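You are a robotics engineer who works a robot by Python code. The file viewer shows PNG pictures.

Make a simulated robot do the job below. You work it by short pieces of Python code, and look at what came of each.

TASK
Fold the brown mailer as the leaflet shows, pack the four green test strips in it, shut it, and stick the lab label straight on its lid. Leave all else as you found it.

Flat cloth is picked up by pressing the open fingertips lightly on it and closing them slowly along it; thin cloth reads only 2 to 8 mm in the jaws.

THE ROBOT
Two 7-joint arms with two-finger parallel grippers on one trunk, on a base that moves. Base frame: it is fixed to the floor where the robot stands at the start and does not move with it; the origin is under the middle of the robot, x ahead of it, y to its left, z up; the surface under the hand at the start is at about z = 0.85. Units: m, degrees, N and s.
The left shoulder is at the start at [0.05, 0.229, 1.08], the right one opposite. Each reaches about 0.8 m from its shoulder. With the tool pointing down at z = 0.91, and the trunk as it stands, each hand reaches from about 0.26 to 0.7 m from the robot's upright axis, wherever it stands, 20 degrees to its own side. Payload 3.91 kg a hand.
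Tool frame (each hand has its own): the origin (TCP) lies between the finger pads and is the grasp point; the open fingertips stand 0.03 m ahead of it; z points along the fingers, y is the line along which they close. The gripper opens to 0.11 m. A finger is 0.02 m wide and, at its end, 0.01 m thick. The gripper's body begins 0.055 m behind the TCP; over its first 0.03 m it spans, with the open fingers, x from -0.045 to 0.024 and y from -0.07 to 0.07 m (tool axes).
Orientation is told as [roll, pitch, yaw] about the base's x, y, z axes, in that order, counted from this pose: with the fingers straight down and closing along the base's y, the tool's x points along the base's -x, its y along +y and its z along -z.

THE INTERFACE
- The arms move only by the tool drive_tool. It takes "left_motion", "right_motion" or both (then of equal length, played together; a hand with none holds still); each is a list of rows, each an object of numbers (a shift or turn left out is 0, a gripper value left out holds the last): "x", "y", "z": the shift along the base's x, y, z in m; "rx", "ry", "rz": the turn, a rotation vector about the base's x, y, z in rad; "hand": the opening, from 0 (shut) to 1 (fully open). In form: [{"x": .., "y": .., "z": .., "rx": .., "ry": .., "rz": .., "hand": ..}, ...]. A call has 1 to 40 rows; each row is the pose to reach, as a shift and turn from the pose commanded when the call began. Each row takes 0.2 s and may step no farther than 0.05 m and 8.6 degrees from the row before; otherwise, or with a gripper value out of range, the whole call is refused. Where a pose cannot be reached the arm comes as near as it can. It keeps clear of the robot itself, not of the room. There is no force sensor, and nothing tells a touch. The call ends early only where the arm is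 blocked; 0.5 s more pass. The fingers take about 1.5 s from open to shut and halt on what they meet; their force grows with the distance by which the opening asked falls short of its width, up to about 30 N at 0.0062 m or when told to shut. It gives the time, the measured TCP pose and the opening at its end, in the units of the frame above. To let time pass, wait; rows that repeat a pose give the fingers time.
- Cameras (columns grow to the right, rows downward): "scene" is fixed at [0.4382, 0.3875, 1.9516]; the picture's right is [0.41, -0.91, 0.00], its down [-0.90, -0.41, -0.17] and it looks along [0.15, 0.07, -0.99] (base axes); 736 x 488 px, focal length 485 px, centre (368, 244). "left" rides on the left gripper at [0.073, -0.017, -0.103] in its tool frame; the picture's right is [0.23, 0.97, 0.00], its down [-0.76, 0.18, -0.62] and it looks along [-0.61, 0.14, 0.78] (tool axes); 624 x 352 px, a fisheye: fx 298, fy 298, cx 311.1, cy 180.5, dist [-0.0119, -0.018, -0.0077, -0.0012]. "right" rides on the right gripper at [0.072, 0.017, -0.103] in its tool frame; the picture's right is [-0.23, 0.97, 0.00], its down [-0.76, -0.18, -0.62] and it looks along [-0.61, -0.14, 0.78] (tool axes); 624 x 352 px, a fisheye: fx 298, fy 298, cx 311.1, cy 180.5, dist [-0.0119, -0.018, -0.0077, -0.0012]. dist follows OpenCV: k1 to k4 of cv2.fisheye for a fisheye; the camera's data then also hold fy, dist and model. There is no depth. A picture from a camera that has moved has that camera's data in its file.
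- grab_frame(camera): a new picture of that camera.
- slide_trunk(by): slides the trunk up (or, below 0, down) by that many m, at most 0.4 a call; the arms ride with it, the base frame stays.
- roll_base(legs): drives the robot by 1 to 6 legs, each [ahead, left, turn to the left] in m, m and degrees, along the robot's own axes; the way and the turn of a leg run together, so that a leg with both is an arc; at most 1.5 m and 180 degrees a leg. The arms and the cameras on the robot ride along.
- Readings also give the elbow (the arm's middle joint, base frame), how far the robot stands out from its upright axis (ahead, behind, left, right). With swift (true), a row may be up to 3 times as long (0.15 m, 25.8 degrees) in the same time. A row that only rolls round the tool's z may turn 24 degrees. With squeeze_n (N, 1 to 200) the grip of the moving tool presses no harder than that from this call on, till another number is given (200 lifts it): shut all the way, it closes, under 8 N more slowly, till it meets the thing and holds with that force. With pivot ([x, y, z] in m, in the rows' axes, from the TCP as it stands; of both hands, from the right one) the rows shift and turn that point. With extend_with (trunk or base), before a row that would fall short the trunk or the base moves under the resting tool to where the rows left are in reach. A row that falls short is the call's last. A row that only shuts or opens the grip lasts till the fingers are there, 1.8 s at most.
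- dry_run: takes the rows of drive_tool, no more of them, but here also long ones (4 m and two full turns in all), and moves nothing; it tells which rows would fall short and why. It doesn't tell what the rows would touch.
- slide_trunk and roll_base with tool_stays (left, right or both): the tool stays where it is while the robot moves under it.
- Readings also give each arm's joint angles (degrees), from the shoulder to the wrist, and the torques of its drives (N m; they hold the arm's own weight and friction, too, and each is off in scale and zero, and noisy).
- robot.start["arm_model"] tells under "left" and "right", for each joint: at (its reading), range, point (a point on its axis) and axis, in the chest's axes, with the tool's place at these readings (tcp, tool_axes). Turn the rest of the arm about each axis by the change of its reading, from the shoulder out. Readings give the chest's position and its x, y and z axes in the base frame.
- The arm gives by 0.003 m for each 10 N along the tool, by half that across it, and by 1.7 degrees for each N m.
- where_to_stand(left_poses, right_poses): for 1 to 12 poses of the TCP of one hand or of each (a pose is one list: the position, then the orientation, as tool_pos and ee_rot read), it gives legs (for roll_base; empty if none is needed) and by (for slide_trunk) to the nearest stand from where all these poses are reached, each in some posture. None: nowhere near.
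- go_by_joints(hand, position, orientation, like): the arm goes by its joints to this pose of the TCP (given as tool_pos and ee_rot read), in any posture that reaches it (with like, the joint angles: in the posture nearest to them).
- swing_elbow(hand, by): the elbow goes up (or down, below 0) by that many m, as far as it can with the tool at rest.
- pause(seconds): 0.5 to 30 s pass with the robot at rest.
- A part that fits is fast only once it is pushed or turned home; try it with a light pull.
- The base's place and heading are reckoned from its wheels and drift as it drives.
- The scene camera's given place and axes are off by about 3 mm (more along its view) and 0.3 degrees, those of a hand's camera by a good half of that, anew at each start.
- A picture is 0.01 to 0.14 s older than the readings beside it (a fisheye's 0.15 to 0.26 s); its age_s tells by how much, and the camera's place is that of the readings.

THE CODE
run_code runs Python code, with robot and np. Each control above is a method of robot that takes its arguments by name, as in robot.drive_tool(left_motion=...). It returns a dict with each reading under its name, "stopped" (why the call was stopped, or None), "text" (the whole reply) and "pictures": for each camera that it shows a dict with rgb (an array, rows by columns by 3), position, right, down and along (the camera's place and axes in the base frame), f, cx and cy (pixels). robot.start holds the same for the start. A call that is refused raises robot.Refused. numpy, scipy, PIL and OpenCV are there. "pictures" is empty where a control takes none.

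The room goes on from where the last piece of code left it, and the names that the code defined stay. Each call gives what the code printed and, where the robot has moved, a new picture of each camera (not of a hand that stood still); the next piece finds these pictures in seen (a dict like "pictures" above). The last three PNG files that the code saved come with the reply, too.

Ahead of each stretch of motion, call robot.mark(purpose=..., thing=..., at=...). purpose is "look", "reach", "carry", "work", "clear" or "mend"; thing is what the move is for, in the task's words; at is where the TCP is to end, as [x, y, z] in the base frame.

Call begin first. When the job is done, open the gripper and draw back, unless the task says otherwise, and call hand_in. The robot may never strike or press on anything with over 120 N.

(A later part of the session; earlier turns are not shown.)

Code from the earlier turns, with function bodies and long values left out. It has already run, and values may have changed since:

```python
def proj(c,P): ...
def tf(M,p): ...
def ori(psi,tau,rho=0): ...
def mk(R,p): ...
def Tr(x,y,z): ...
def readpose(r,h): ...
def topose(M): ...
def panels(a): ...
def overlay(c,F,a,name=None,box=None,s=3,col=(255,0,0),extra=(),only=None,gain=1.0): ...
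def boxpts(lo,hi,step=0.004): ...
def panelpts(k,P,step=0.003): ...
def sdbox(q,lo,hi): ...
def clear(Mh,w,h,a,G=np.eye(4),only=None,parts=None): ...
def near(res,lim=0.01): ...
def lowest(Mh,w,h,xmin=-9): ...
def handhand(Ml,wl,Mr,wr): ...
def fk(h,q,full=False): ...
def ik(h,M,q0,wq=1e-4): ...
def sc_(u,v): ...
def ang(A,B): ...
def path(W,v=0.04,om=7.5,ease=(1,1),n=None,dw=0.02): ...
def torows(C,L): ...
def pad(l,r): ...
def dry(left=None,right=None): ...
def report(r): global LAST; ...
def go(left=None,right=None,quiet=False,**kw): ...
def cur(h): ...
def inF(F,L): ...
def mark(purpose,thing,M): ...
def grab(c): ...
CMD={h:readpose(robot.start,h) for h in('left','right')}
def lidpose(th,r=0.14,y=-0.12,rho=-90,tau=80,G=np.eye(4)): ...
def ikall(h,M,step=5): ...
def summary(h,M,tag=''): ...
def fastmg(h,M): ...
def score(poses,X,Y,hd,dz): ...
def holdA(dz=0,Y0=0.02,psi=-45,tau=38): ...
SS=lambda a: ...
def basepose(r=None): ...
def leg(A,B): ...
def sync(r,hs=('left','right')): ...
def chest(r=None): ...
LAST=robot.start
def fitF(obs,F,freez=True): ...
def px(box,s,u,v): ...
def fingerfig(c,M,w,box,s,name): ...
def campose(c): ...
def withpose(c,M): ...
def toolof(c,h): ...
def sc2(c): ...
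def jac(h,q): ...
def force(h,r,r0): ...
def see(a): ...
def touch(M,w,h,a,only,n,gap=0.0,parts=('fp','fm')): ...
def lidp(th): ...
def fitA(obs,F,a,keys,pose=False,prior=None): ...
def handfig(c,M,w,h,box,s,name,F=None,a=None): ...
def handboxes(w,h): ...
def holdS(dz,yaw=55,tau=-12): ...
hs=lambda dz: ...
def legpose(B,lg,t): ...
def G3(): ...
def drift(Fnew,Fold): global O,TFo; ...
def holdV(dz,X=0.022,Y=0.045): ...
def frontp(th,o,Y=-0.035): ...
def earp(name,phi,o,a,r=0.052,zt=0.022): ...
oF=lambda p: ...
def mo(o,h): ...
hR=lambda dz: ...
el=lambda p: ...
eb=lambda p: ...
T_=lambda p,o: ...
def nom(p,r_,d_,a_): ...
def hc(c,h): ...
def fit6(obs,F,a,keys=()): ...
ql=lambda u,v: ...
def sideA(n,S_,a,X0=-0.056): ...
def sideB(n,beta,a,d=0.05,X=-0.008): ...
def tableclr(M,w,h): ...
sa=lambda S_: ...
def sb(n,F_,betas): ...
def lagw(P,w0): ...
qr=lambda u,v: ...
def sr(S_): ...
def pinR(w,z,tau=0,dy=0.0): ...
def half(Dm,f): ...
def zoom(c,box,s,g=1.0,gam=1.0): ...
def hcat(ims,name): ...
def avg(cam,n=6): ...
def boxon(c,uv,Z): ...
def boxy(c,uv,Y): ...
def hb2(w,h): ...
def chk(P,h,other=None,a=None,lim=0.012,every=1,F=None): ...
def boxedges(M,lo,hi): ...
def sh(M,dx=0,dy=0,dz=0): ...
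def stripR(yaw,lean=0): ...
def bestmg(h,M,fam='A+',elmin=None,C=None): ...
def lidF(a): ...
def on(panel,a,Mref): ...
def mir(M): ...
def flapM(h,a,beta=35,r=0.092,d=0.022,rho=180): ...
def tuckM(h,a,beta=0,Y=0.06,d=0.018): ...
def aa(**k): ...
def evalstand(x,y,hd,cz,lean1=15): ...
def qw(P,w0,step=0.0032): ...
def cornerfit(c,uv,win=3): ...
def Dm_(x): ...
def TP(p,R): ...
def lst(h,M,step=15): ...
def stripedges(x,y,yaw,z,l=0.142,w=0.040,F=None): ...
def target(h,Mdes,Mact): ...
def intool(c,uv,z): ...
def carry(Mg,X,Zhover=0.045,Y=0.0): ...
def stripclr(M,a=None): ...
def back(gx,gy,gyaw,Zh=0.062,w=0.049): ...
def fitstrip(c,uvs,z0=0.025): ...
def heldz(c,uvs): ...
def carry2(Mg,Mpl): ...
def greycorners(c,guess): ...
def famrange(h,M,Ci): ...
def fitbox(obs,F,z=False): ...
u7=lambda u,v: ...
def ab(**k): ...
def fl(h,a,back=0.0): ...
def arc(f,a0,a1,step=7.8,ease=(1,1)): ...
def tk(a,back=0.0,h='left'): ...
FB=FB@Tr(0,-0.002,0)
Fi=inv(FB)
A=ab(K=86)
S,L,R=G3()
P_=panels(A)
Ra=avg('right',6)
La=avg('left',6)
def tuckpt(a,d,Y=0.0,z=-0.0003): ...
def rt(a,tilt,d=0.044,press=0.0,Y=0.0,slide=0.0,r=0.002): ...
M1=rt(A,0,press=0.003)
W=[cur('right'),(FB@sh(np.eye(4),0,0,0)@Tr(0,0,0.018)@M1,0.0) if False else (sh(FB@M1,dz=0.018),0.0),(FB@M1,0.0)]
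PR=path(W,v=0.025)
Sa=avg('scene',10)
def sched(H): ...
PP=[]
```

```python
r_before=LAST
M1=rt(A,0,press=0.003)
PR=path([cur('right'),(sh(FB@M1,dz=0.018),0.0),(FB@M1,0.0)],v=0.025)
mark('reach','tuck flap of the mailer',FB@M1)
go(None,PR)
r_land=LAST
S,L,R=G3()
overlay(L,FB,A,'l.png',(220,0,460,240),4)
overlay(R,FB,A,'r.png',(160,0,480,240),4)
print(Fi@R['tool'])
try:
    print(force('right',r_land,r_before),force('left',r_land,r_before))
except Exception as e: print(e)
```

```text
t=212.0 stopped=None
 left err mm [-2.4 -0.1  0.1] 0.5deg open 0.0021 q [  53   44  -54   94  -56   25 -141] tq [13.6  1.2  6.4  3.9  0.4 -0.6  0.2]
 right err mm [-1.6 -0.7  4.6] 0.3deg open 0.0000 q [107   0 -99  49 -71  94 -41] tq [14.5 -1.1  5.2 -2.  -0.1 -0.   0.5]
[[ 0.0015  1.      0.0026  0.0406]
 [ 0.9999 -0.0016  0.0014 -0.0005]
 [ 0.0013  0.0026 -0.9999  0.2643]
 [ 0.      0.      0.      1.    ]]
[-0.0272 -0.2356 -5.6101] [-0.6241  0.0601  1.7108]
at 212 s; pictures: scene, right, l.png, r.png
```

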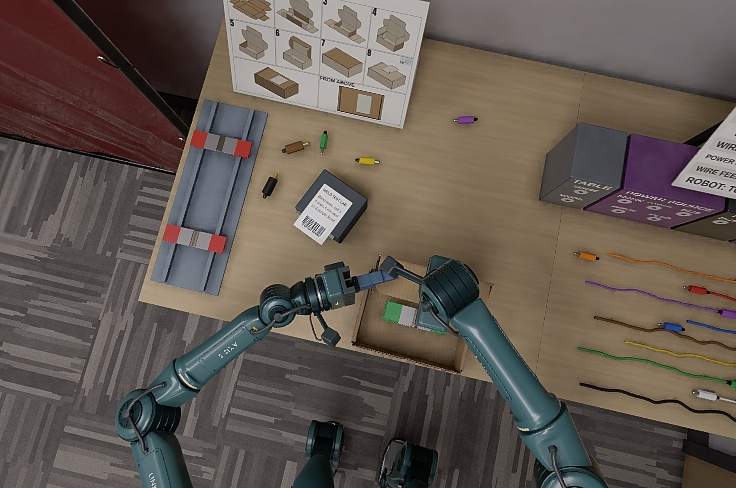

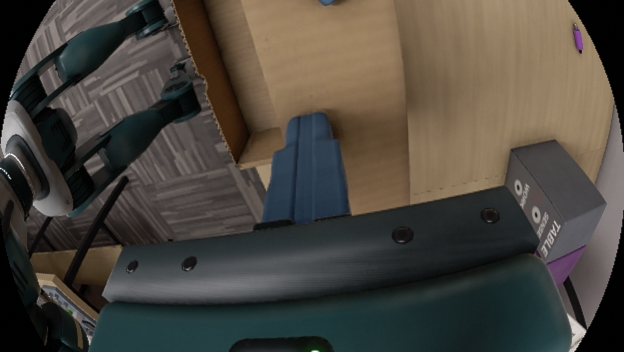

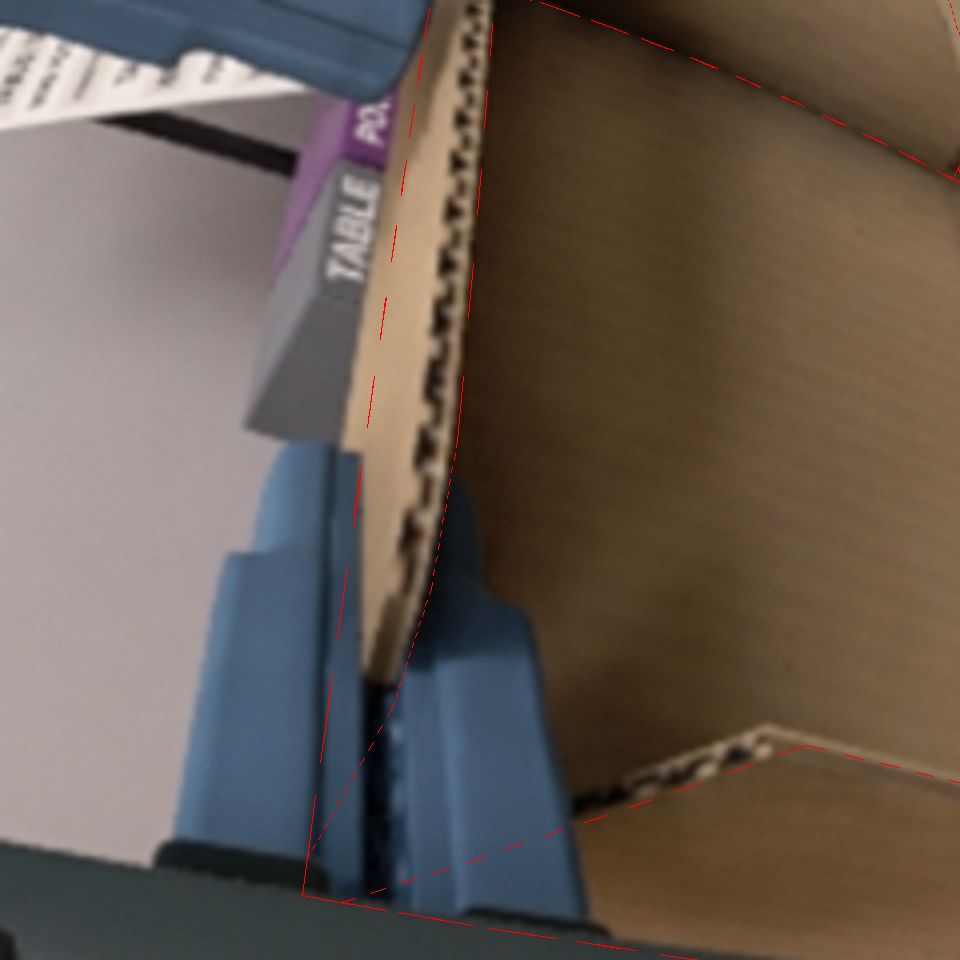

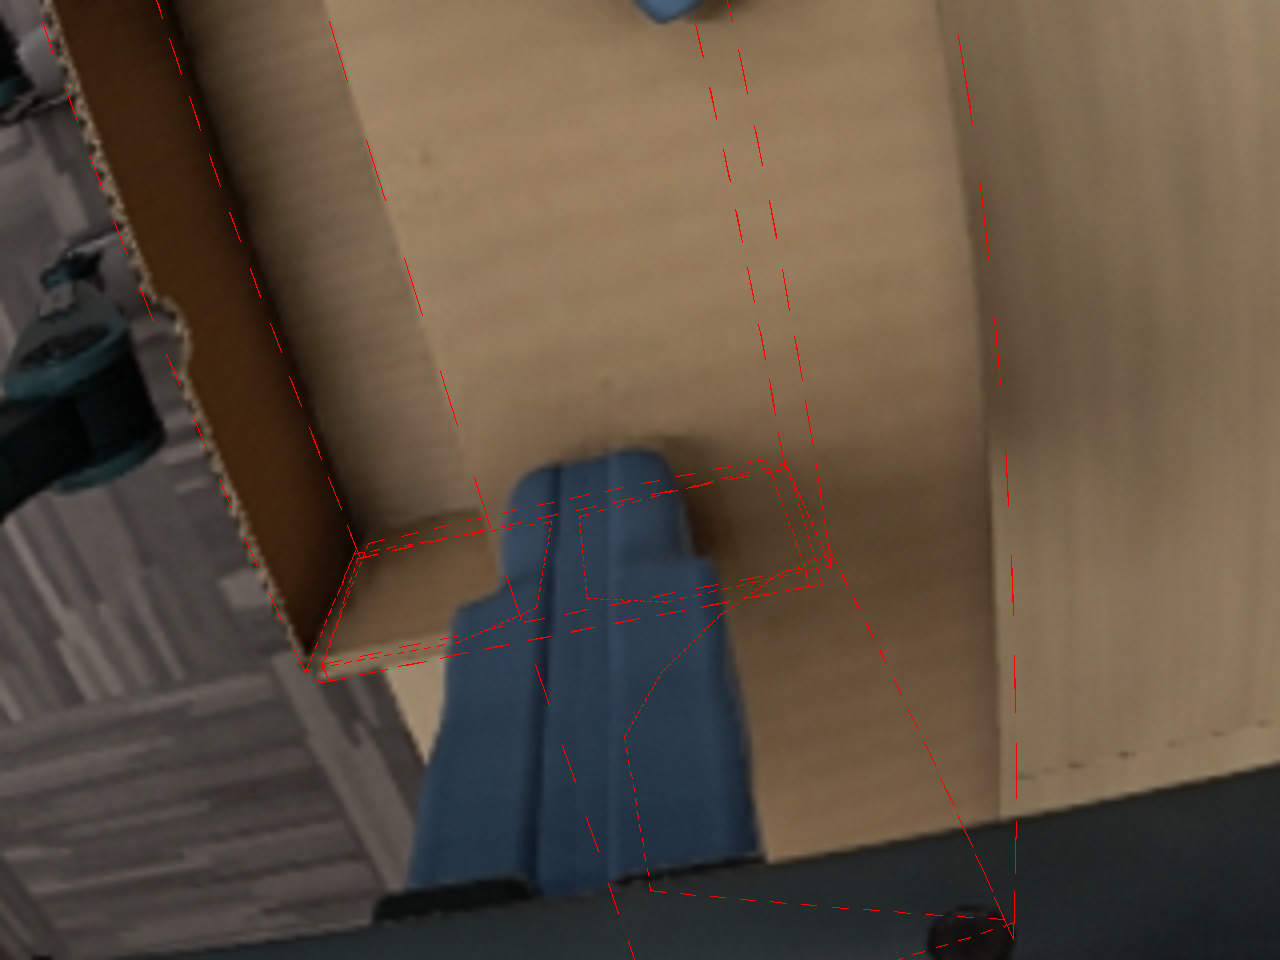

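```python
r_land2=robot.grab_frame(camera='right')
ML=CMD['left']
up=lambda M:sh(M,dz=0.001)
PL=[(up(ML),0.009)]+path([(up(ML),0.009),(up(FB@tk(A,0.08)),0.009)],v=0.03)
print(dry(PL,None))
mark('clear','tuck flap of the mailer',PL[-1][0])
go(PL,None)
r_hold=LAST
S,L,R=G3()
overlay(L,FB,A,'l.png',(0,0,624,352),2.2)
overlay(R,FB,A,'r.png',(160,0,480,240),4)
print(Fi@R['tool'])
print(force('right',r_hold,r_before),force('right',r_hold,r_land))
```

```text
every row is in reach
t=213.8 stopped=None
 left err mm [-2.  -2.2  0.9] 0.2deg open 0.0085 q [  44   56  -44  102  -49   30 -145] tq [12.2  4.2  6.4  3.   0.4 -0.3  0. ]
 right err mm [-1.   0.3  3.5] 0.1deg open 0.0000 q [107   0 -99  49 -71  94 -41] tq [15.7  0.8  5.4 -3.  -0.4  0.1  0.4]
[[-0.0001  1.      0.001   0.0405]
 [ 0.9999 -0.0001  0.002   0.0006]
 [ 0.0019  0.0011 -1.      0.263 ]
 [ 0.      0.      0.      1.    ]]
[ 1.7628 -2.4364 -3.157 ] [ 1.7972 -2.2025  2.4563]
at 214 s; pictures: scene, left, l.png, r.png
```

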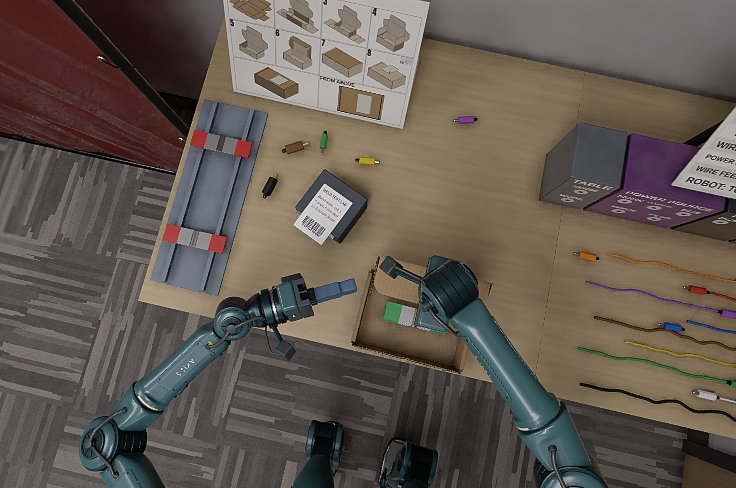

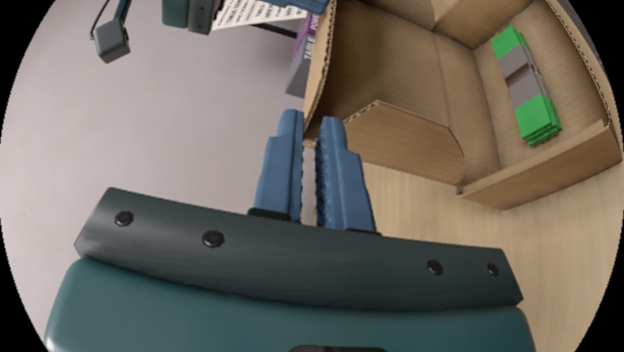

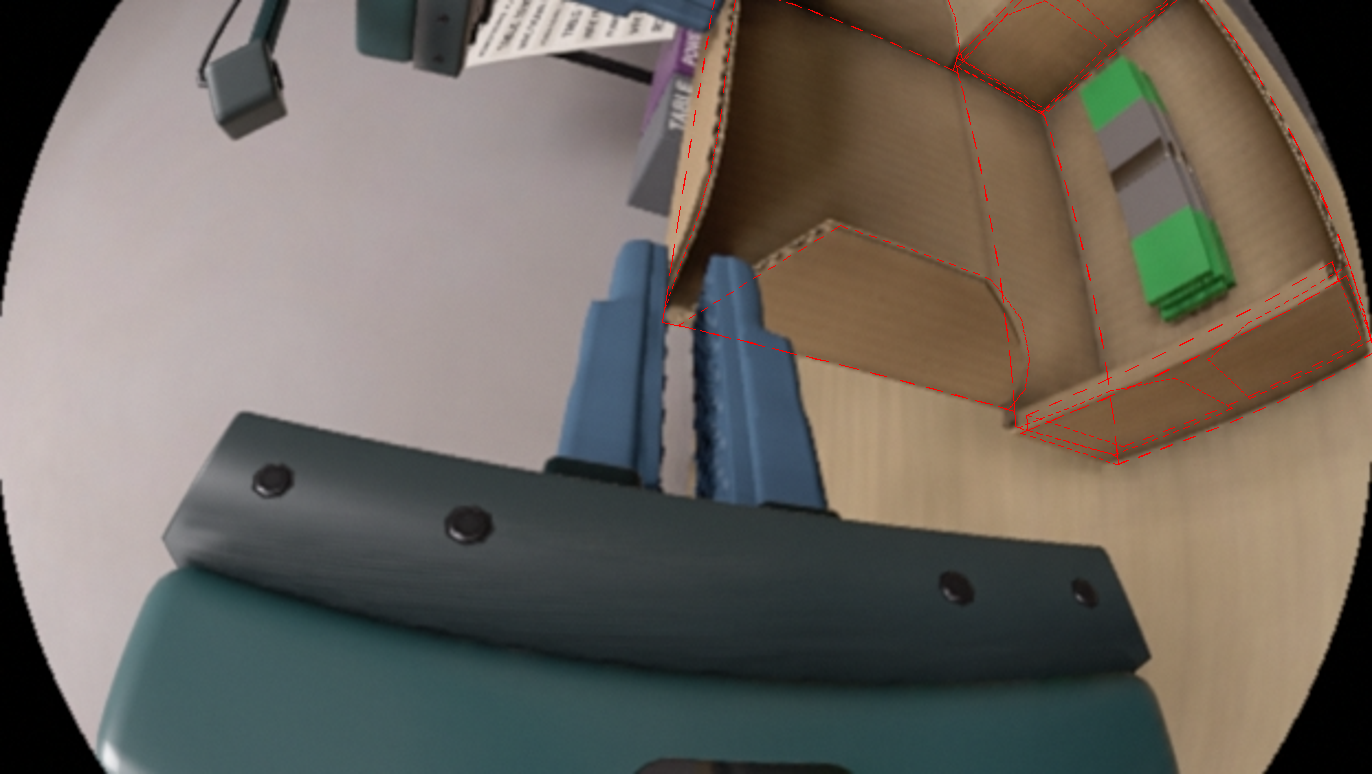

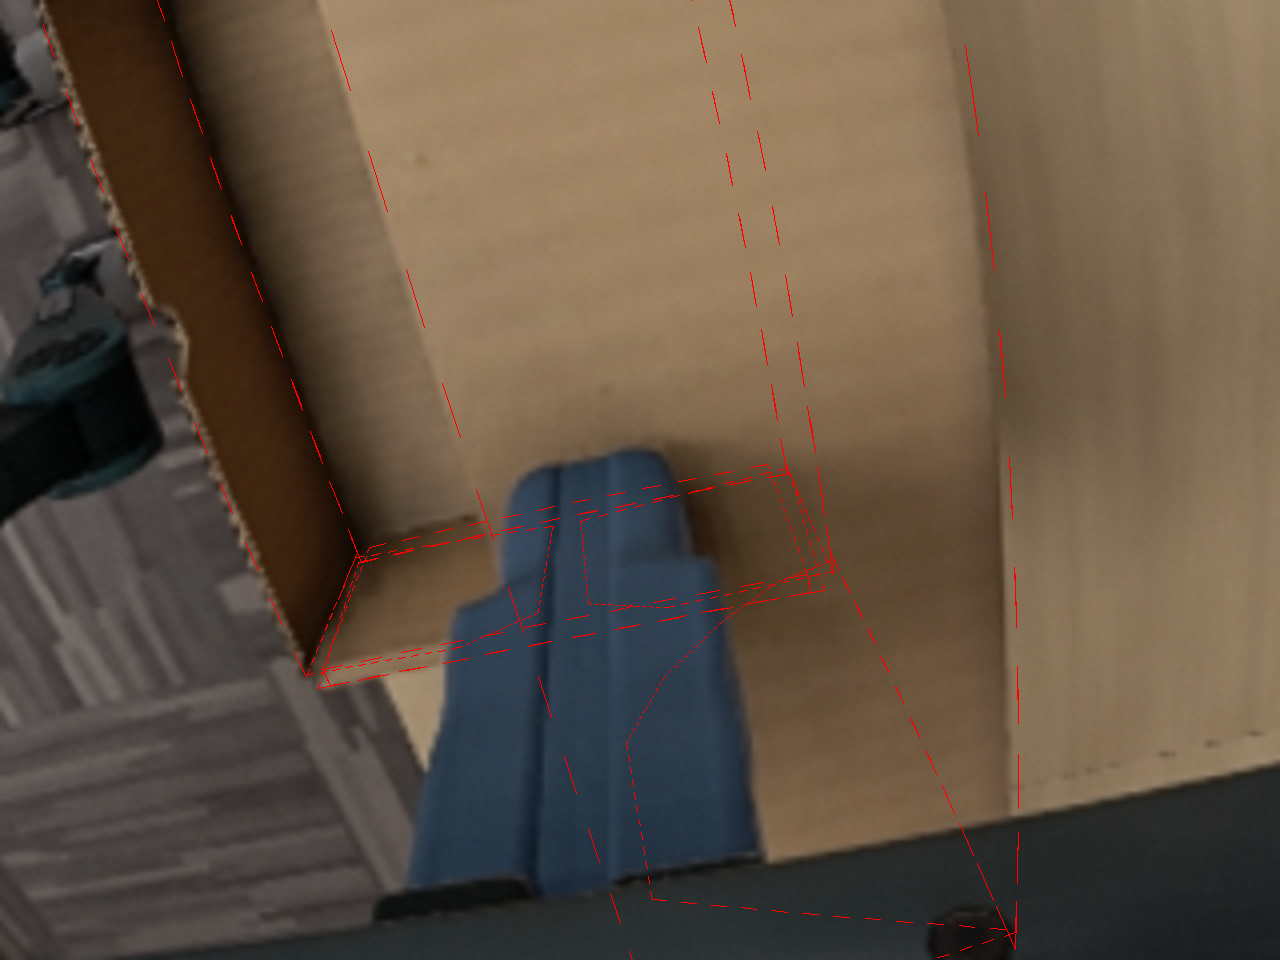

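```python
def lidpose(H,press=0.003,dK=0,d=0.044):
    a,t=sched(H); a['K']+=dK
    return FB@rt(a,t,d=d,press=press)
Hs=[0,3,7,12,17,20]
PR=[(lidpose(H,press=np.interp(H,[-1.7,10],[0.003,0.0035])),0.0) for H in Hs]
print(dry(None,PR))
mark('work','lid of the mailer',PR[-1][0])
go(None,PR)
A,_=sched(20)
S,L,R=G3()
overlay(L,FB,A,'l.png',(260,0,624,260),3.6)
overlay(R,FB,A,'r.png',(100,0,520,260),3.2)
print(Fi@R['tool']); print(Fi@CMD['right'])
```

```text
every row is in reach
t=215.3 stopped=None
 left err mm [-1.8 -2.1  0.8] 0.2deg open 0.0085 q [  43   56  -44  102  -48   30 -146] tq [12.4  5.   6.3  3.4  0.4 -0.4  0.1]
 right err mm [-1.  -0.2  2.2] 0.6deg open 0.0000 q [ 109   11 -103   81  -76   82  -22] tq [13.6  0.6  5.9 -4.  -0.4  0.4  0.5]
[[-0.0055  0.9937  0.1129 -0.0208]
 [ 0.9999  0.0045  0.009   0.0006]
 [ 0.0083  0.1129 -0.9937  0.2303]
 [ 0.      0.      0.      1.    ]]
[[-0.      0.9941  0.1089 -0.0205]
 [ 1.      0.     -0.      0.    ]
 [-0.      0.1089 -0.9941  0.2277]
 [ 0.      0.      0.      1.    ]]
at 215 s; pictures: scene, right, l.png, r.png
```

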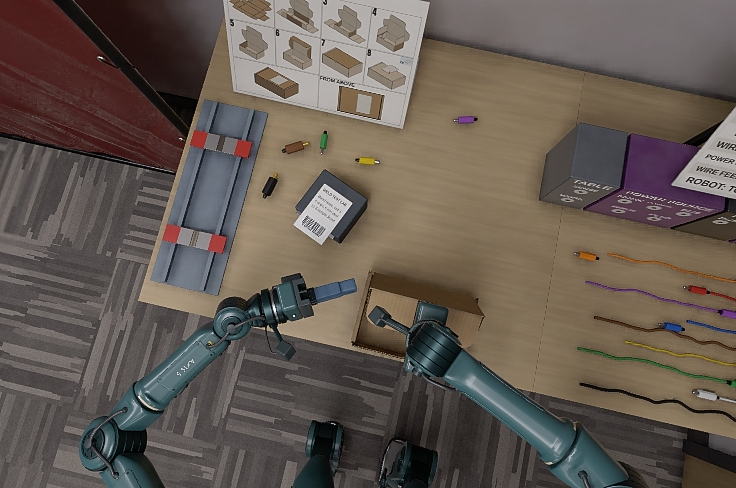

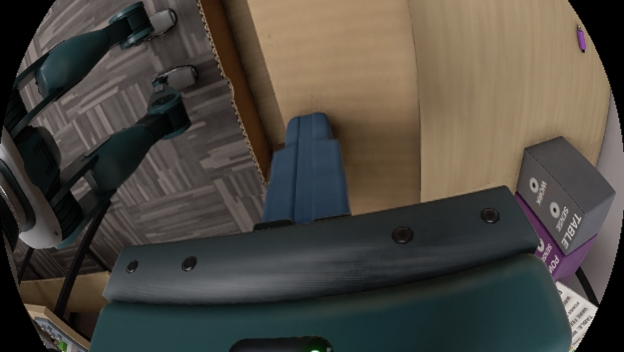

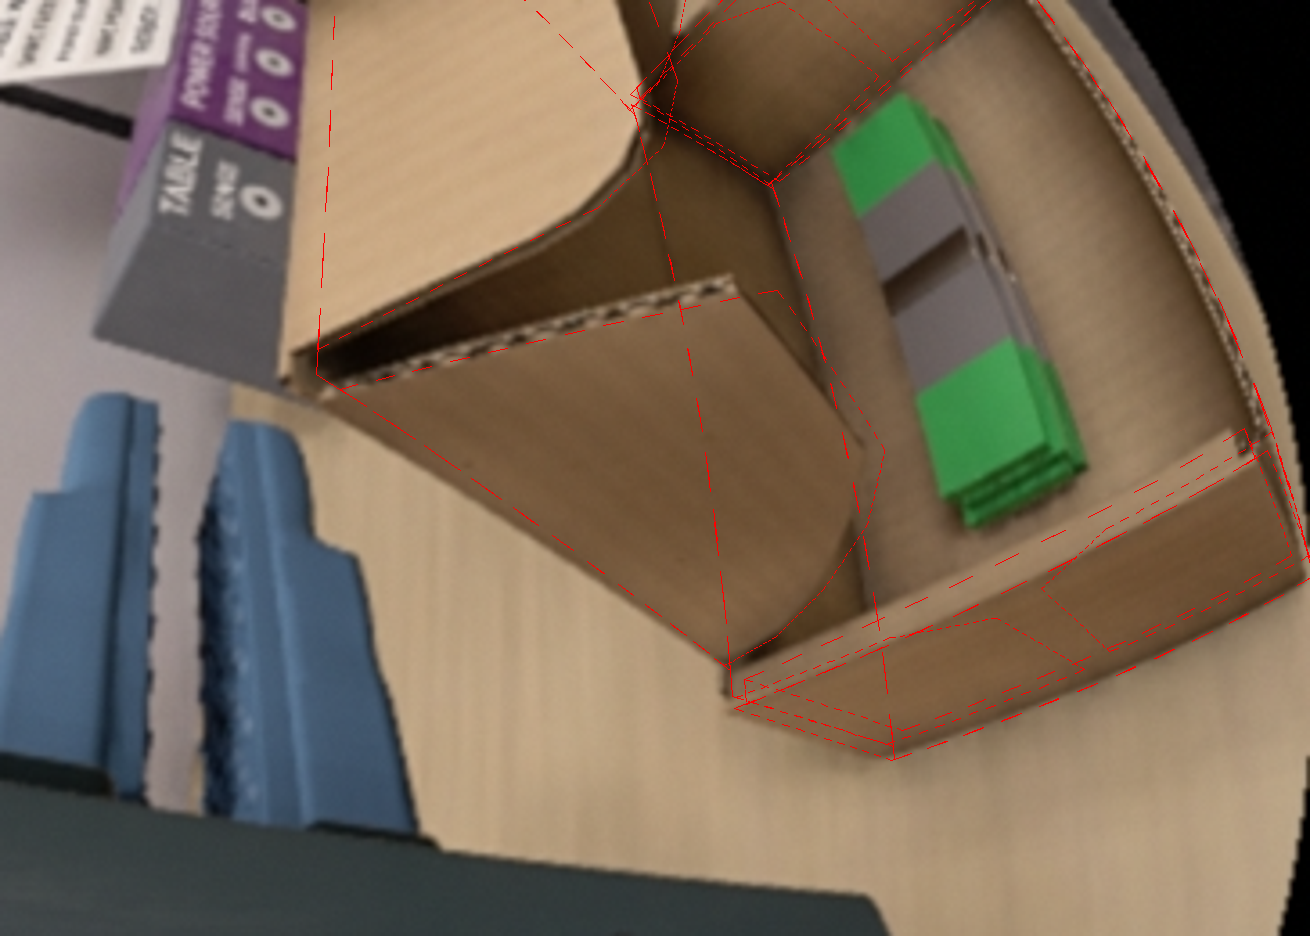

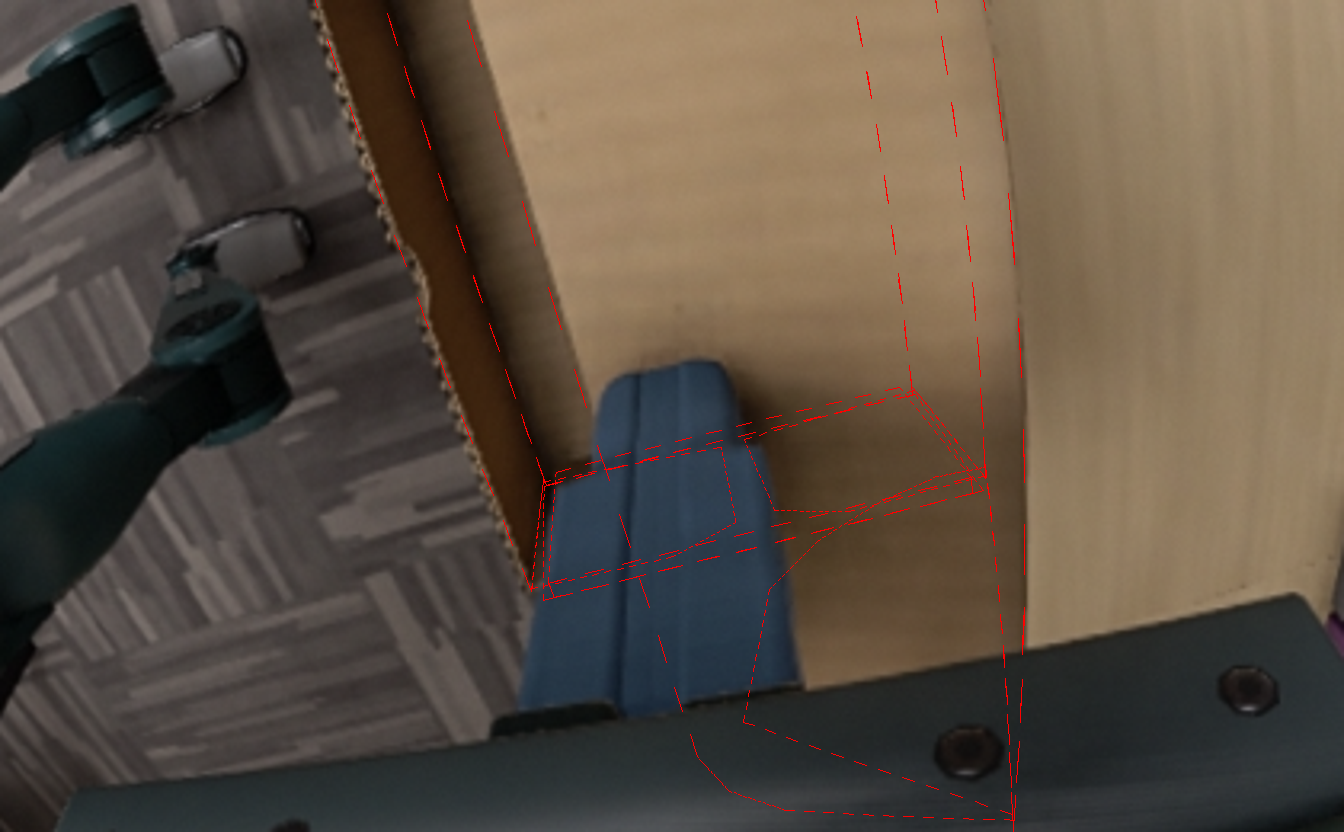

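```python
Hs=[23,28,34,39,42]
PR=[(lidpose(H,press=0.0035),0.0) for H in Hs]
print(dry(None,PR))
mark('work','lid of the mailer',PR[-1][0])
go(None,PR)
A,_=sched(42)
S,L,R=G3()
overlay(L,FB,A,'l.png',(300,0,624,240),4)
overlay(R,FB,A,'r.png',(100,0,520,260),3.2)
overlay(S,FB,A,'s.png',(320,240,520,400),6)
print(Fi@R['tool']); print(Fi@CMD['right'])
```

```text
every row is in reach
t=216.7 stopped=None
 left err mm [-1.9 -2.2  0.9] 0.2deg open 0.0085 q [  43   56  -44  102  -48   30 -146] tq [12.1  4.6  6.3  3.3  0.4 -0.4  0.1]
 right err mm [-2.2  0.2  3.1] 0.4deg open 0.0000 q [ 110   14 -108  100  -88   73   -4] tq [12.8  0.7  6.1 -3.6 -0.5  0.5  0.4]
[[ 0.0009  0.9636  0.2673 -0.0631]
 [ 1.     -0.0026  0.0059  0.0004]
 [ 0.0062  0.2672 -0.9637  0.1827]
 [ 0.      0.      0.      1.    ]]
[[-0.      0.964   0.2658 -0.0612]
 [ 1.      0.     -0.      0.    ]
 [-0.      0.2658 -0.964   0.1802]
 [ 0.      0.      0.      1.    ]]
at 217 s; pictures: scene, right, l.png, r.png, s.png
```

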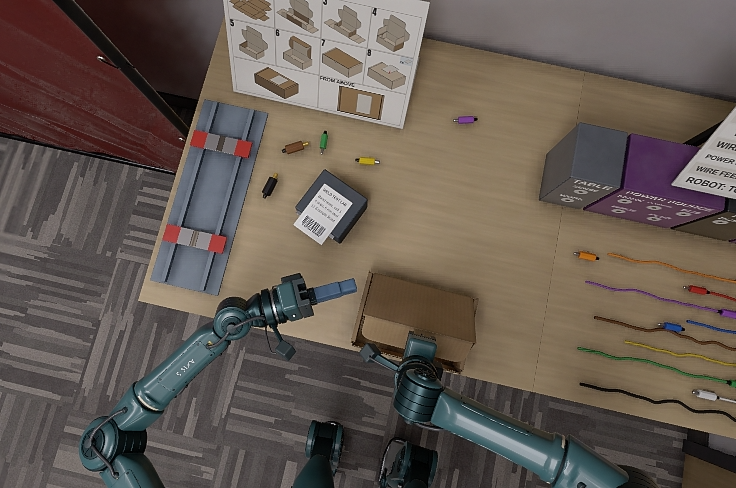

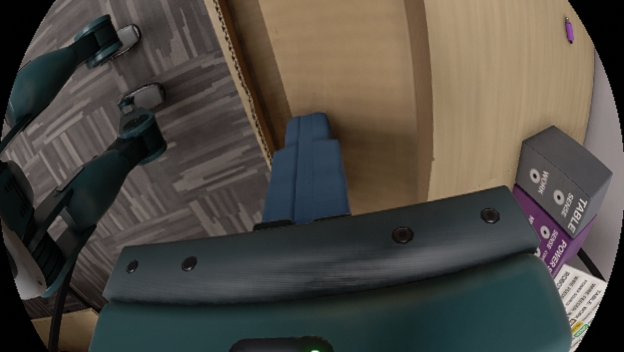

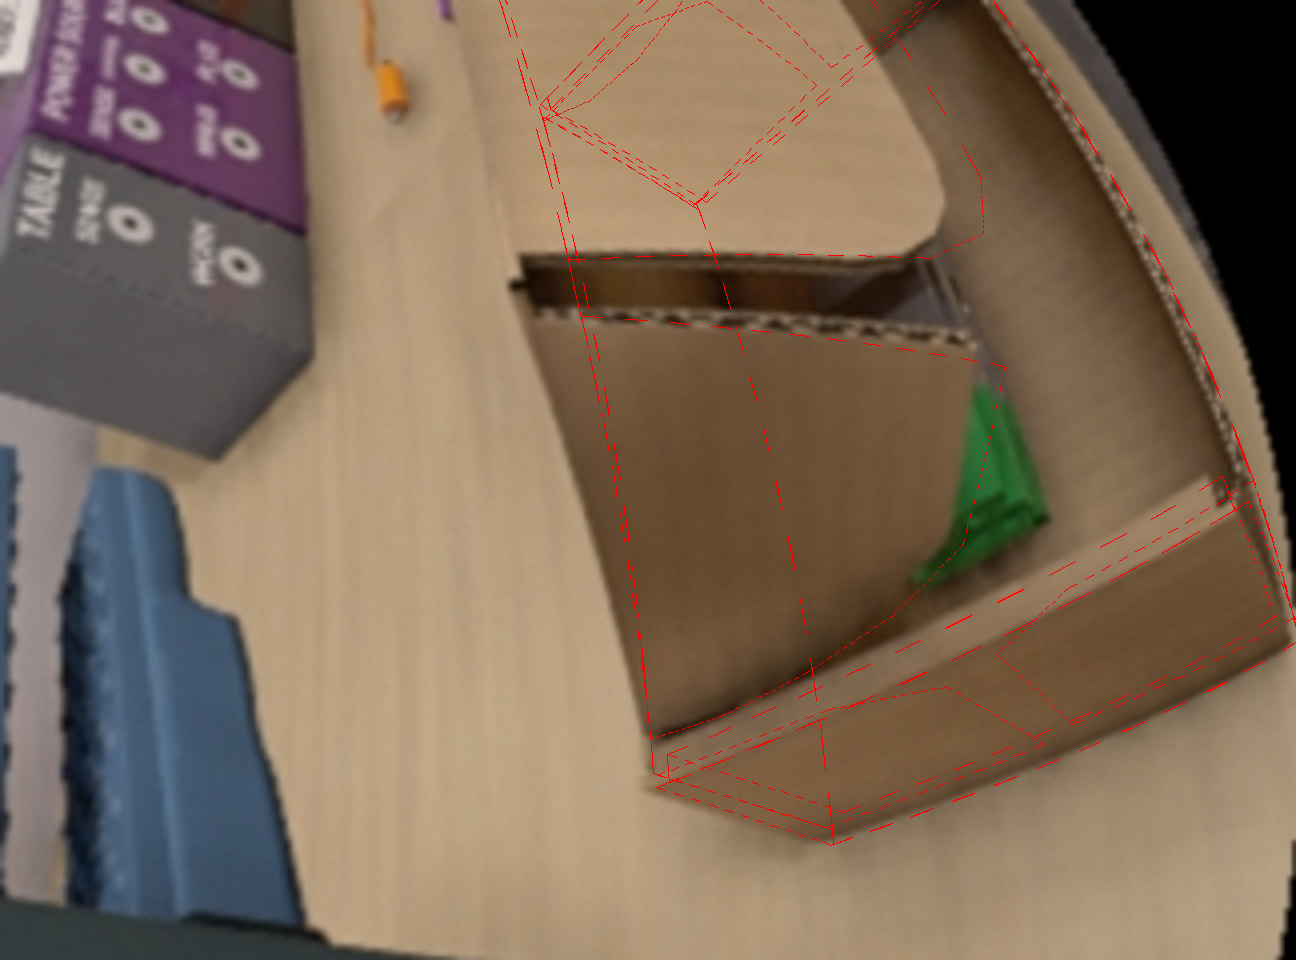

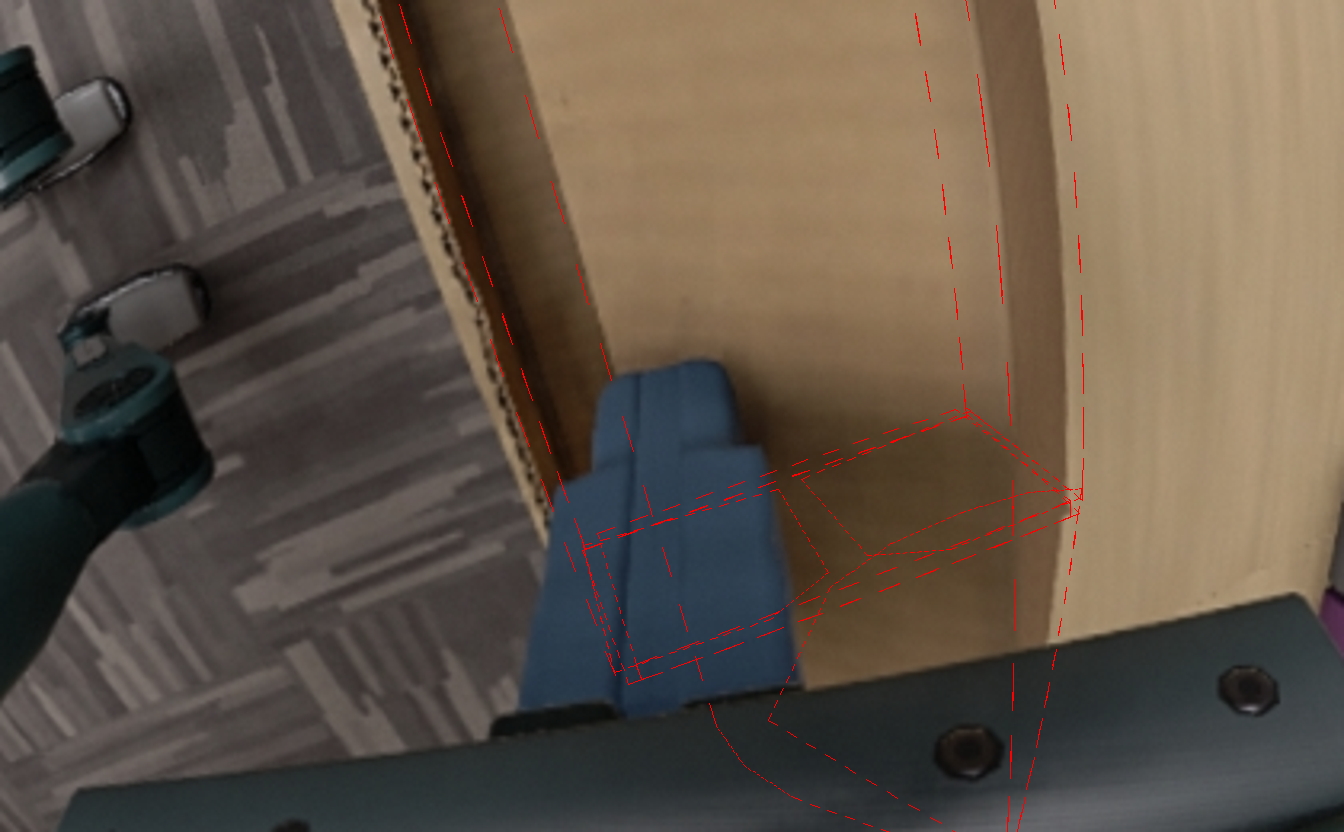

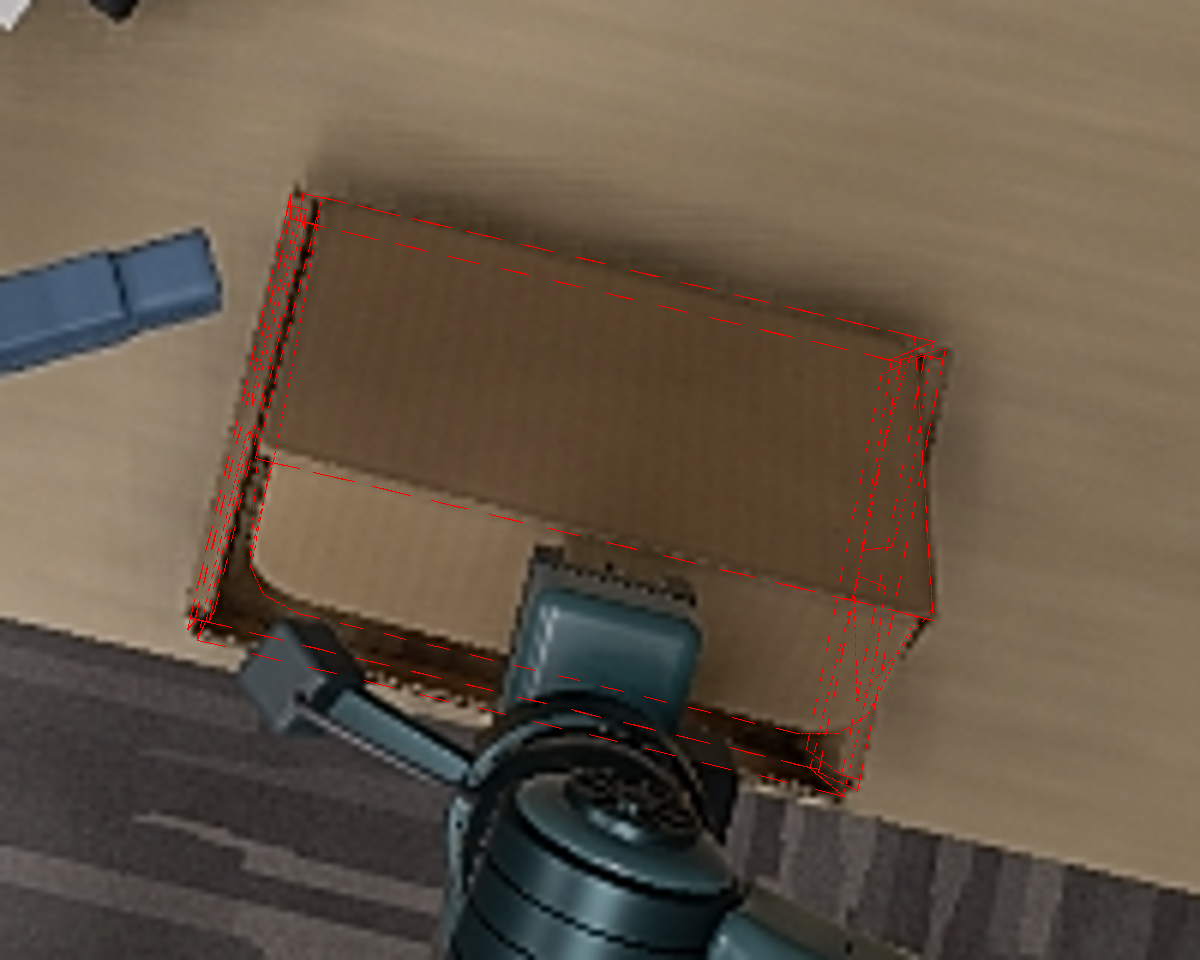

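```python
La=avg('left',5)
hcat([zoom(La,(440,110,624,220),7,gam=0.8)],'z.png')
def lidpt(a,r,Y,z=-0.0003):
    T=panels(a)['lid'][0]
    return tf(T,np.array([[0.1505+r,Y,z]]))[0], -T[:3,2], T[:3,0]
print(ori(-60,90,90),ori(-60,90,-90),(Fi@CMD['left'])[:3,:3],sep='\n')
def lg(a,gap,Rm,r=0.115,Y=0.058):
    """left hand pose (box frame) with its lowest tip corner 'gap' above the lid"""
    p,n,t=lidpt(a,r,Y)
    cs=np.array([[sx*0.008,sy*0.008,0.028] for sx in(-1,1) for sy in(-1,1)])@Rm.T
    c0=Rm@np.array([0,0,0.028])
    # support of the rounded tip along -n
    h=max((c0-c)@n for c in cs)+0.002
    return mk(Rm,p+n*(gap+h)-c0)
for psi in(-60,-75,-90):
  for tau in (50,60,70):
    Rm=ori(psi,tau,90)
    if Rm[:,0]@(Fi@CMD['left'])[:3,0]<0: Rm=ori(psi,tau,-90)
    out=[]
    for H in (58,72,92):
        a,t=sched(min(H,72)); Mr=lidpose(min(H,72))
        a['H']=H
        Ml=FB@lg(a,0.0,Rm)
        out.append((round(handhand(Ml,0,Mr,0)[0],3),near(clear(Fi@Ml,0,'left',a)) if near.__code__.co_argcount==1 else near(clear(Fi@Ml,0,'left',a),0.012)))
    print(psi,tau,out)
    chk([(FB@lg(ab(H=H,B=88,K=95),0.0,Rm),0.0) for H in (58,92)],'left',a=A,lim=-1)
```

```text
[[-0.866  0.     0.5  ]
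 [-0.5    0.    -0.866]
 [-0.    -1.    -0.   ]]
[[ 0.866  0.     0.5  ]
 [ 0.5   -0.    -0.866]
 [-0.     1.    -0.   ]]
[[-0.8549 -0.1599  0.4936]
 [-0.5    -0.     -0.866 ]
 [ 0.1385 -0.9871 -0.0799]]
-60 50 [(-0.017, {'fp/lid': -0.6, 'rp/lid': 2.9, 'fm/lid': 7.3, 'rp/tuck': 9.1}), (-0.013, {'fp/lid': -0.4, 'rp/lid': 5.9, 'fm/lid': 7.5}), (-0.006, {'fp/lid': -0.5, 'fm/lid': 7.1, 'rp/lid': 10.2})]
 0 tip [-0.008  0.057  0.149] w 0.000 {} mg 34
 1 tip [-0.035  0.057  0.083] w 0.000 {} mg 31
-60 60 [(-0.006, {'rp/lid': -0.4, 'fp/lid': -0.2, 'rp/tuck': 4.1, 'fm/lid': 7.9, 'rp/dL': 9.6, 'rm/lid': 11.7}), (-0.01, {'fp/lid': 0.1, 'rp/lid': 2.7, 'fm/lid': 8.3, 'rp/tuck': 9.7}), (0.007, {'fp/lid': -0.4, 'rp/lid': 6.7, 'fm/lid': 8.2})]
 0 tip [-0.008  0.056  0.15 ] w 0.000 {} mg 33
 1 tip [-0.035  0.057  0.084] w 0.000 {} mg 31
-60 70 [(0.007, {'rp/lid': -3.1, 'rp/tuck': -1.2, 'fp/lid': -0.3, 'rp/dL': 0.1, 'kp/lid': 7.2, 'fm/lid': 8.4, 'rm/lid': 8.8, 'rm/tuck': 9.3, 'kp/dL': 10.3, 'kp/tuck': 11.3}), (0.004, {'rp/lid': -0.5, 'fp/lid': -0.3, 'rp/tuck': 3.7, 'rp/dL': 6.7, 'fm/lid': 9.0, 'kp/lid': 10.7}), (0.025, {'fp/lid': -0.3, 'rp/lid': 3.0, 'fm/lid': 9.1, 'rp/tuck': 10.7, 'rp/dL': 11.8})]
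 0 tip [-0.007  0.056  0.15 ] w 0.000 {} mg 33
 1 tip [-0.035  0.056  0.085] w 0.000 {} mg 33
-75 50 [(-0.005, {'fp/lid': -0.5, 'rp/lid': 4.9, 'fm/lid': 6.4}), (-0.002, {'fp/lid': -0.3, 'fm/lid': 6.9, 'rp/lid': 7.4}), (0.001, {'fp/lid': -0.5, 'fm/lid': 7.1, 'rp/lid': 10.2})]
 0 tip [-0.008  0.057  0.149] w 0.000 {} mg 44
 1 tip [-0.036  0.057  0.083] w 0.000 {} mg 41
-75 60 [(0.013, {'fp/lid': -0.0, 'rp/lid': 2.0, 'fm/lid': 7.1, 'rp/dL': 10.8}), (0.012, {'fp/lid': 0.1, 'rp/lid': 3.9, 'fm/lid': 7.8}), (0.019, {'fp/lid': -0.4, 'rp/lid': 6.7, 'fm/lid': 8.2})]
 0 tip [-0.008  0.056  0.15 ] w 0.000 {} mg 43
 1 tip [-0.035  0.056  0.084] w 0.000 {} mg 37
-75 70 [(0.029, {'rp/lid': -0.6, 'fp/lid': -0.1, 'rp/dL': 3.4, 'fm/lid': 7.7, 'rm/lid': 10.9}), (0.027, {'fp/lid': -0.1, 'rp/lid': 0.9, 'rp/dL': 7.7, 'fm/lid': 8.6}), (0.037, {'fp/lid': -0.2, 'rp/lid': 3.0, 'fm/lid': 9.1, 'rp/dL': 11.0, 'rp/topL': 11.7, 'rp/inL': 11.7})]
 0 tip [-0.008  0.056  0.15 ] w 0.000 {} mg 33
 1 tip [-0.035  0.056  0.085] w 0.000 {} mg 25
-90 50 [(0.023, {'fp/lid': 0.2, 'fm/lid': 5.4, 'rp/lid': 7.8}), (0.023, {'fp/lid': 0.0, 'fm/lid': 6.4, 'rp/lid': 9.1}), (0.023, {'fp/lid': 0.1, 'fm/lid': 7.3, 'rp/lid': 10.2})]
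 0 tip [-0.009  0.056  0.149] w 0.000 {} mg 31
 1 tip [-0.036  0.056  0.083] w 0.000 {} mg 28
-90 60 [(0.041, {'fp/lid': -0.5, 'rp/lid': 4.9, 'fm/lid': 6.2}), (0.041, {'fp/lid': -0.5, 'rp/lid': 5.8, 'fm/lid': 7.4}), (0.039, {'fp/lid': -0.4, 'rp/lid': 6.7, 'fm/lid': 8.3})]
 0 tip [-0.009  0.056  0.149] w 0.000 {} mg 26
 1 tip [-0.036  0.056  0.084] w 0.000 {} mg 21
-90 70 [(0.048, {'fp/lid': -0.1, 'rp/lid': 1.8, 'fm/lid': 6.9, 'rp/dL': 9.0}), (0.048, {'fp/lid': -0.0, 'rp/lid': 2.4, 'fm/lid': 8.2, 'rp/dL': 10.3}), (0.049, {'fp/lid': 0.2, 'rp/lid': 3.0, 'fm/lid': 9.2, 'rp/dL': 11.4, 'rp/topL': 12.0, 'rp/inL': 12.0})]
 0 tip [-0.008  0.056  0.15 ] w 0.000 {} mg 20
 1 tip [-0.036  0.056  0.085] w 0.000 {} mg 17
at 217 s; pictures: z.png
```

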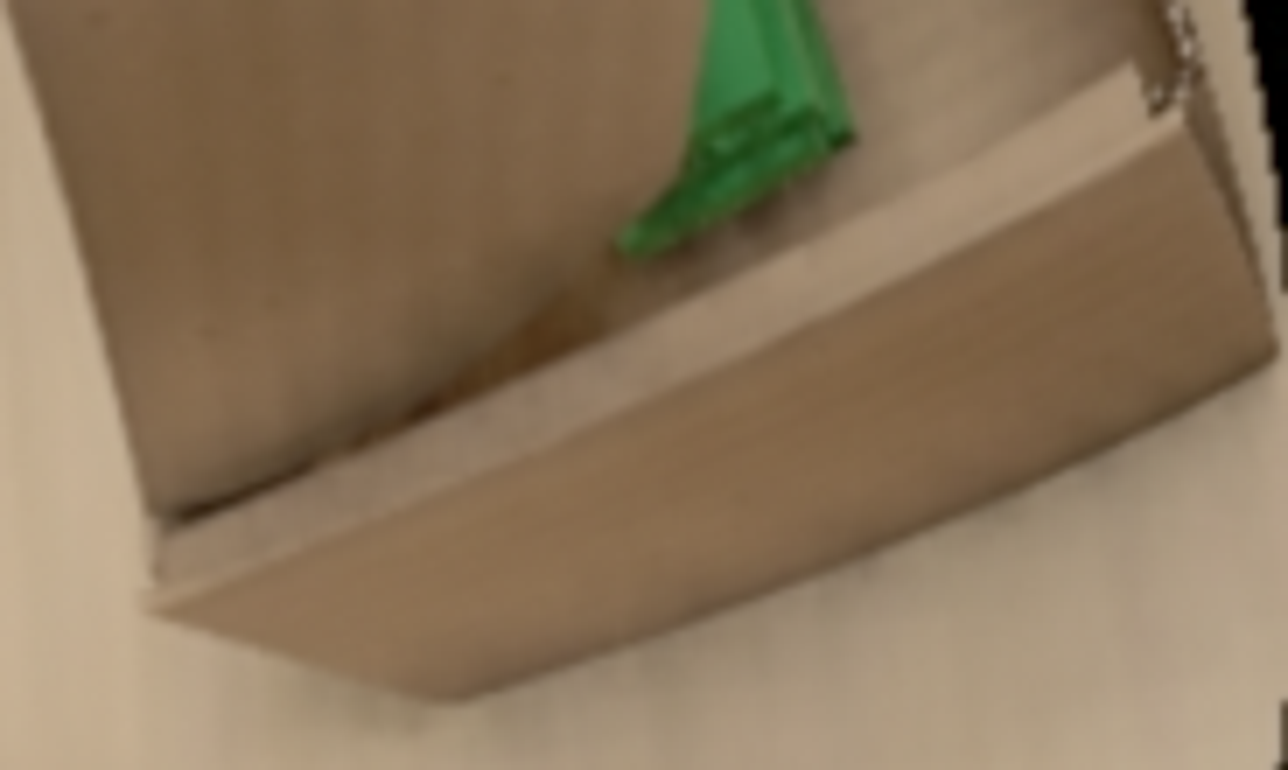

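```python
Hs=[45,50,55,59,61]
PR=[(lidpose(H,press=0.0035),0.0) for H in Hs]
print(dry(None,PR))
mark('work','lid of the mailer',PR[-1][0])
go(None,PR)
A,_=sched(61)
S,L,R=G3()
overlay(L,FB,A,'l.png',(400,0,624,220),5)
overlay(R,FB,A,'r.png',(100,0,520,260),3.2)
overlay(S,FB,A,'s.png',(320,240,520,400),6)
print(Fi@R['tool']); print(Fi@CMD['right'])
```

```text
every row is in reach
t=218.1 stopped=None
 left err mm [-1.7 -2.4  0.9] 0.2deg open 0.0085 q [  43   56  -44  102  -48   30 -146] tq [11.7  4.6  6.5  3.3  0.4 -0.3  0.1]
 right err mm [-1.5 -1.3  1.9] 0.5deg open 0.0000 q [ 108   12 -114  109 -104   68   11] tq [13.5 -0.1  7.1 -3.2 -0.6  0.2  0.4]
[[-0.0033  0.9191  0.3941 -0.0828]
 [ 0.9999  0.0012  0.0055  0.0003]
 [ 0.0044  0.3941 -0.9191  0.1344]
 [ 0.      0.      0.      1.    ]]
[[-0.      0.9182  0.3961 -0.0814]
 [ 1.      0.     -0.      0.    ]
 [-0.      0.3961 -0.9182  0.1325]
 [ 0.      0.      0.      1.    ]]
at 218 s; pictures: scene, right, l.png, r.png, s.png
```

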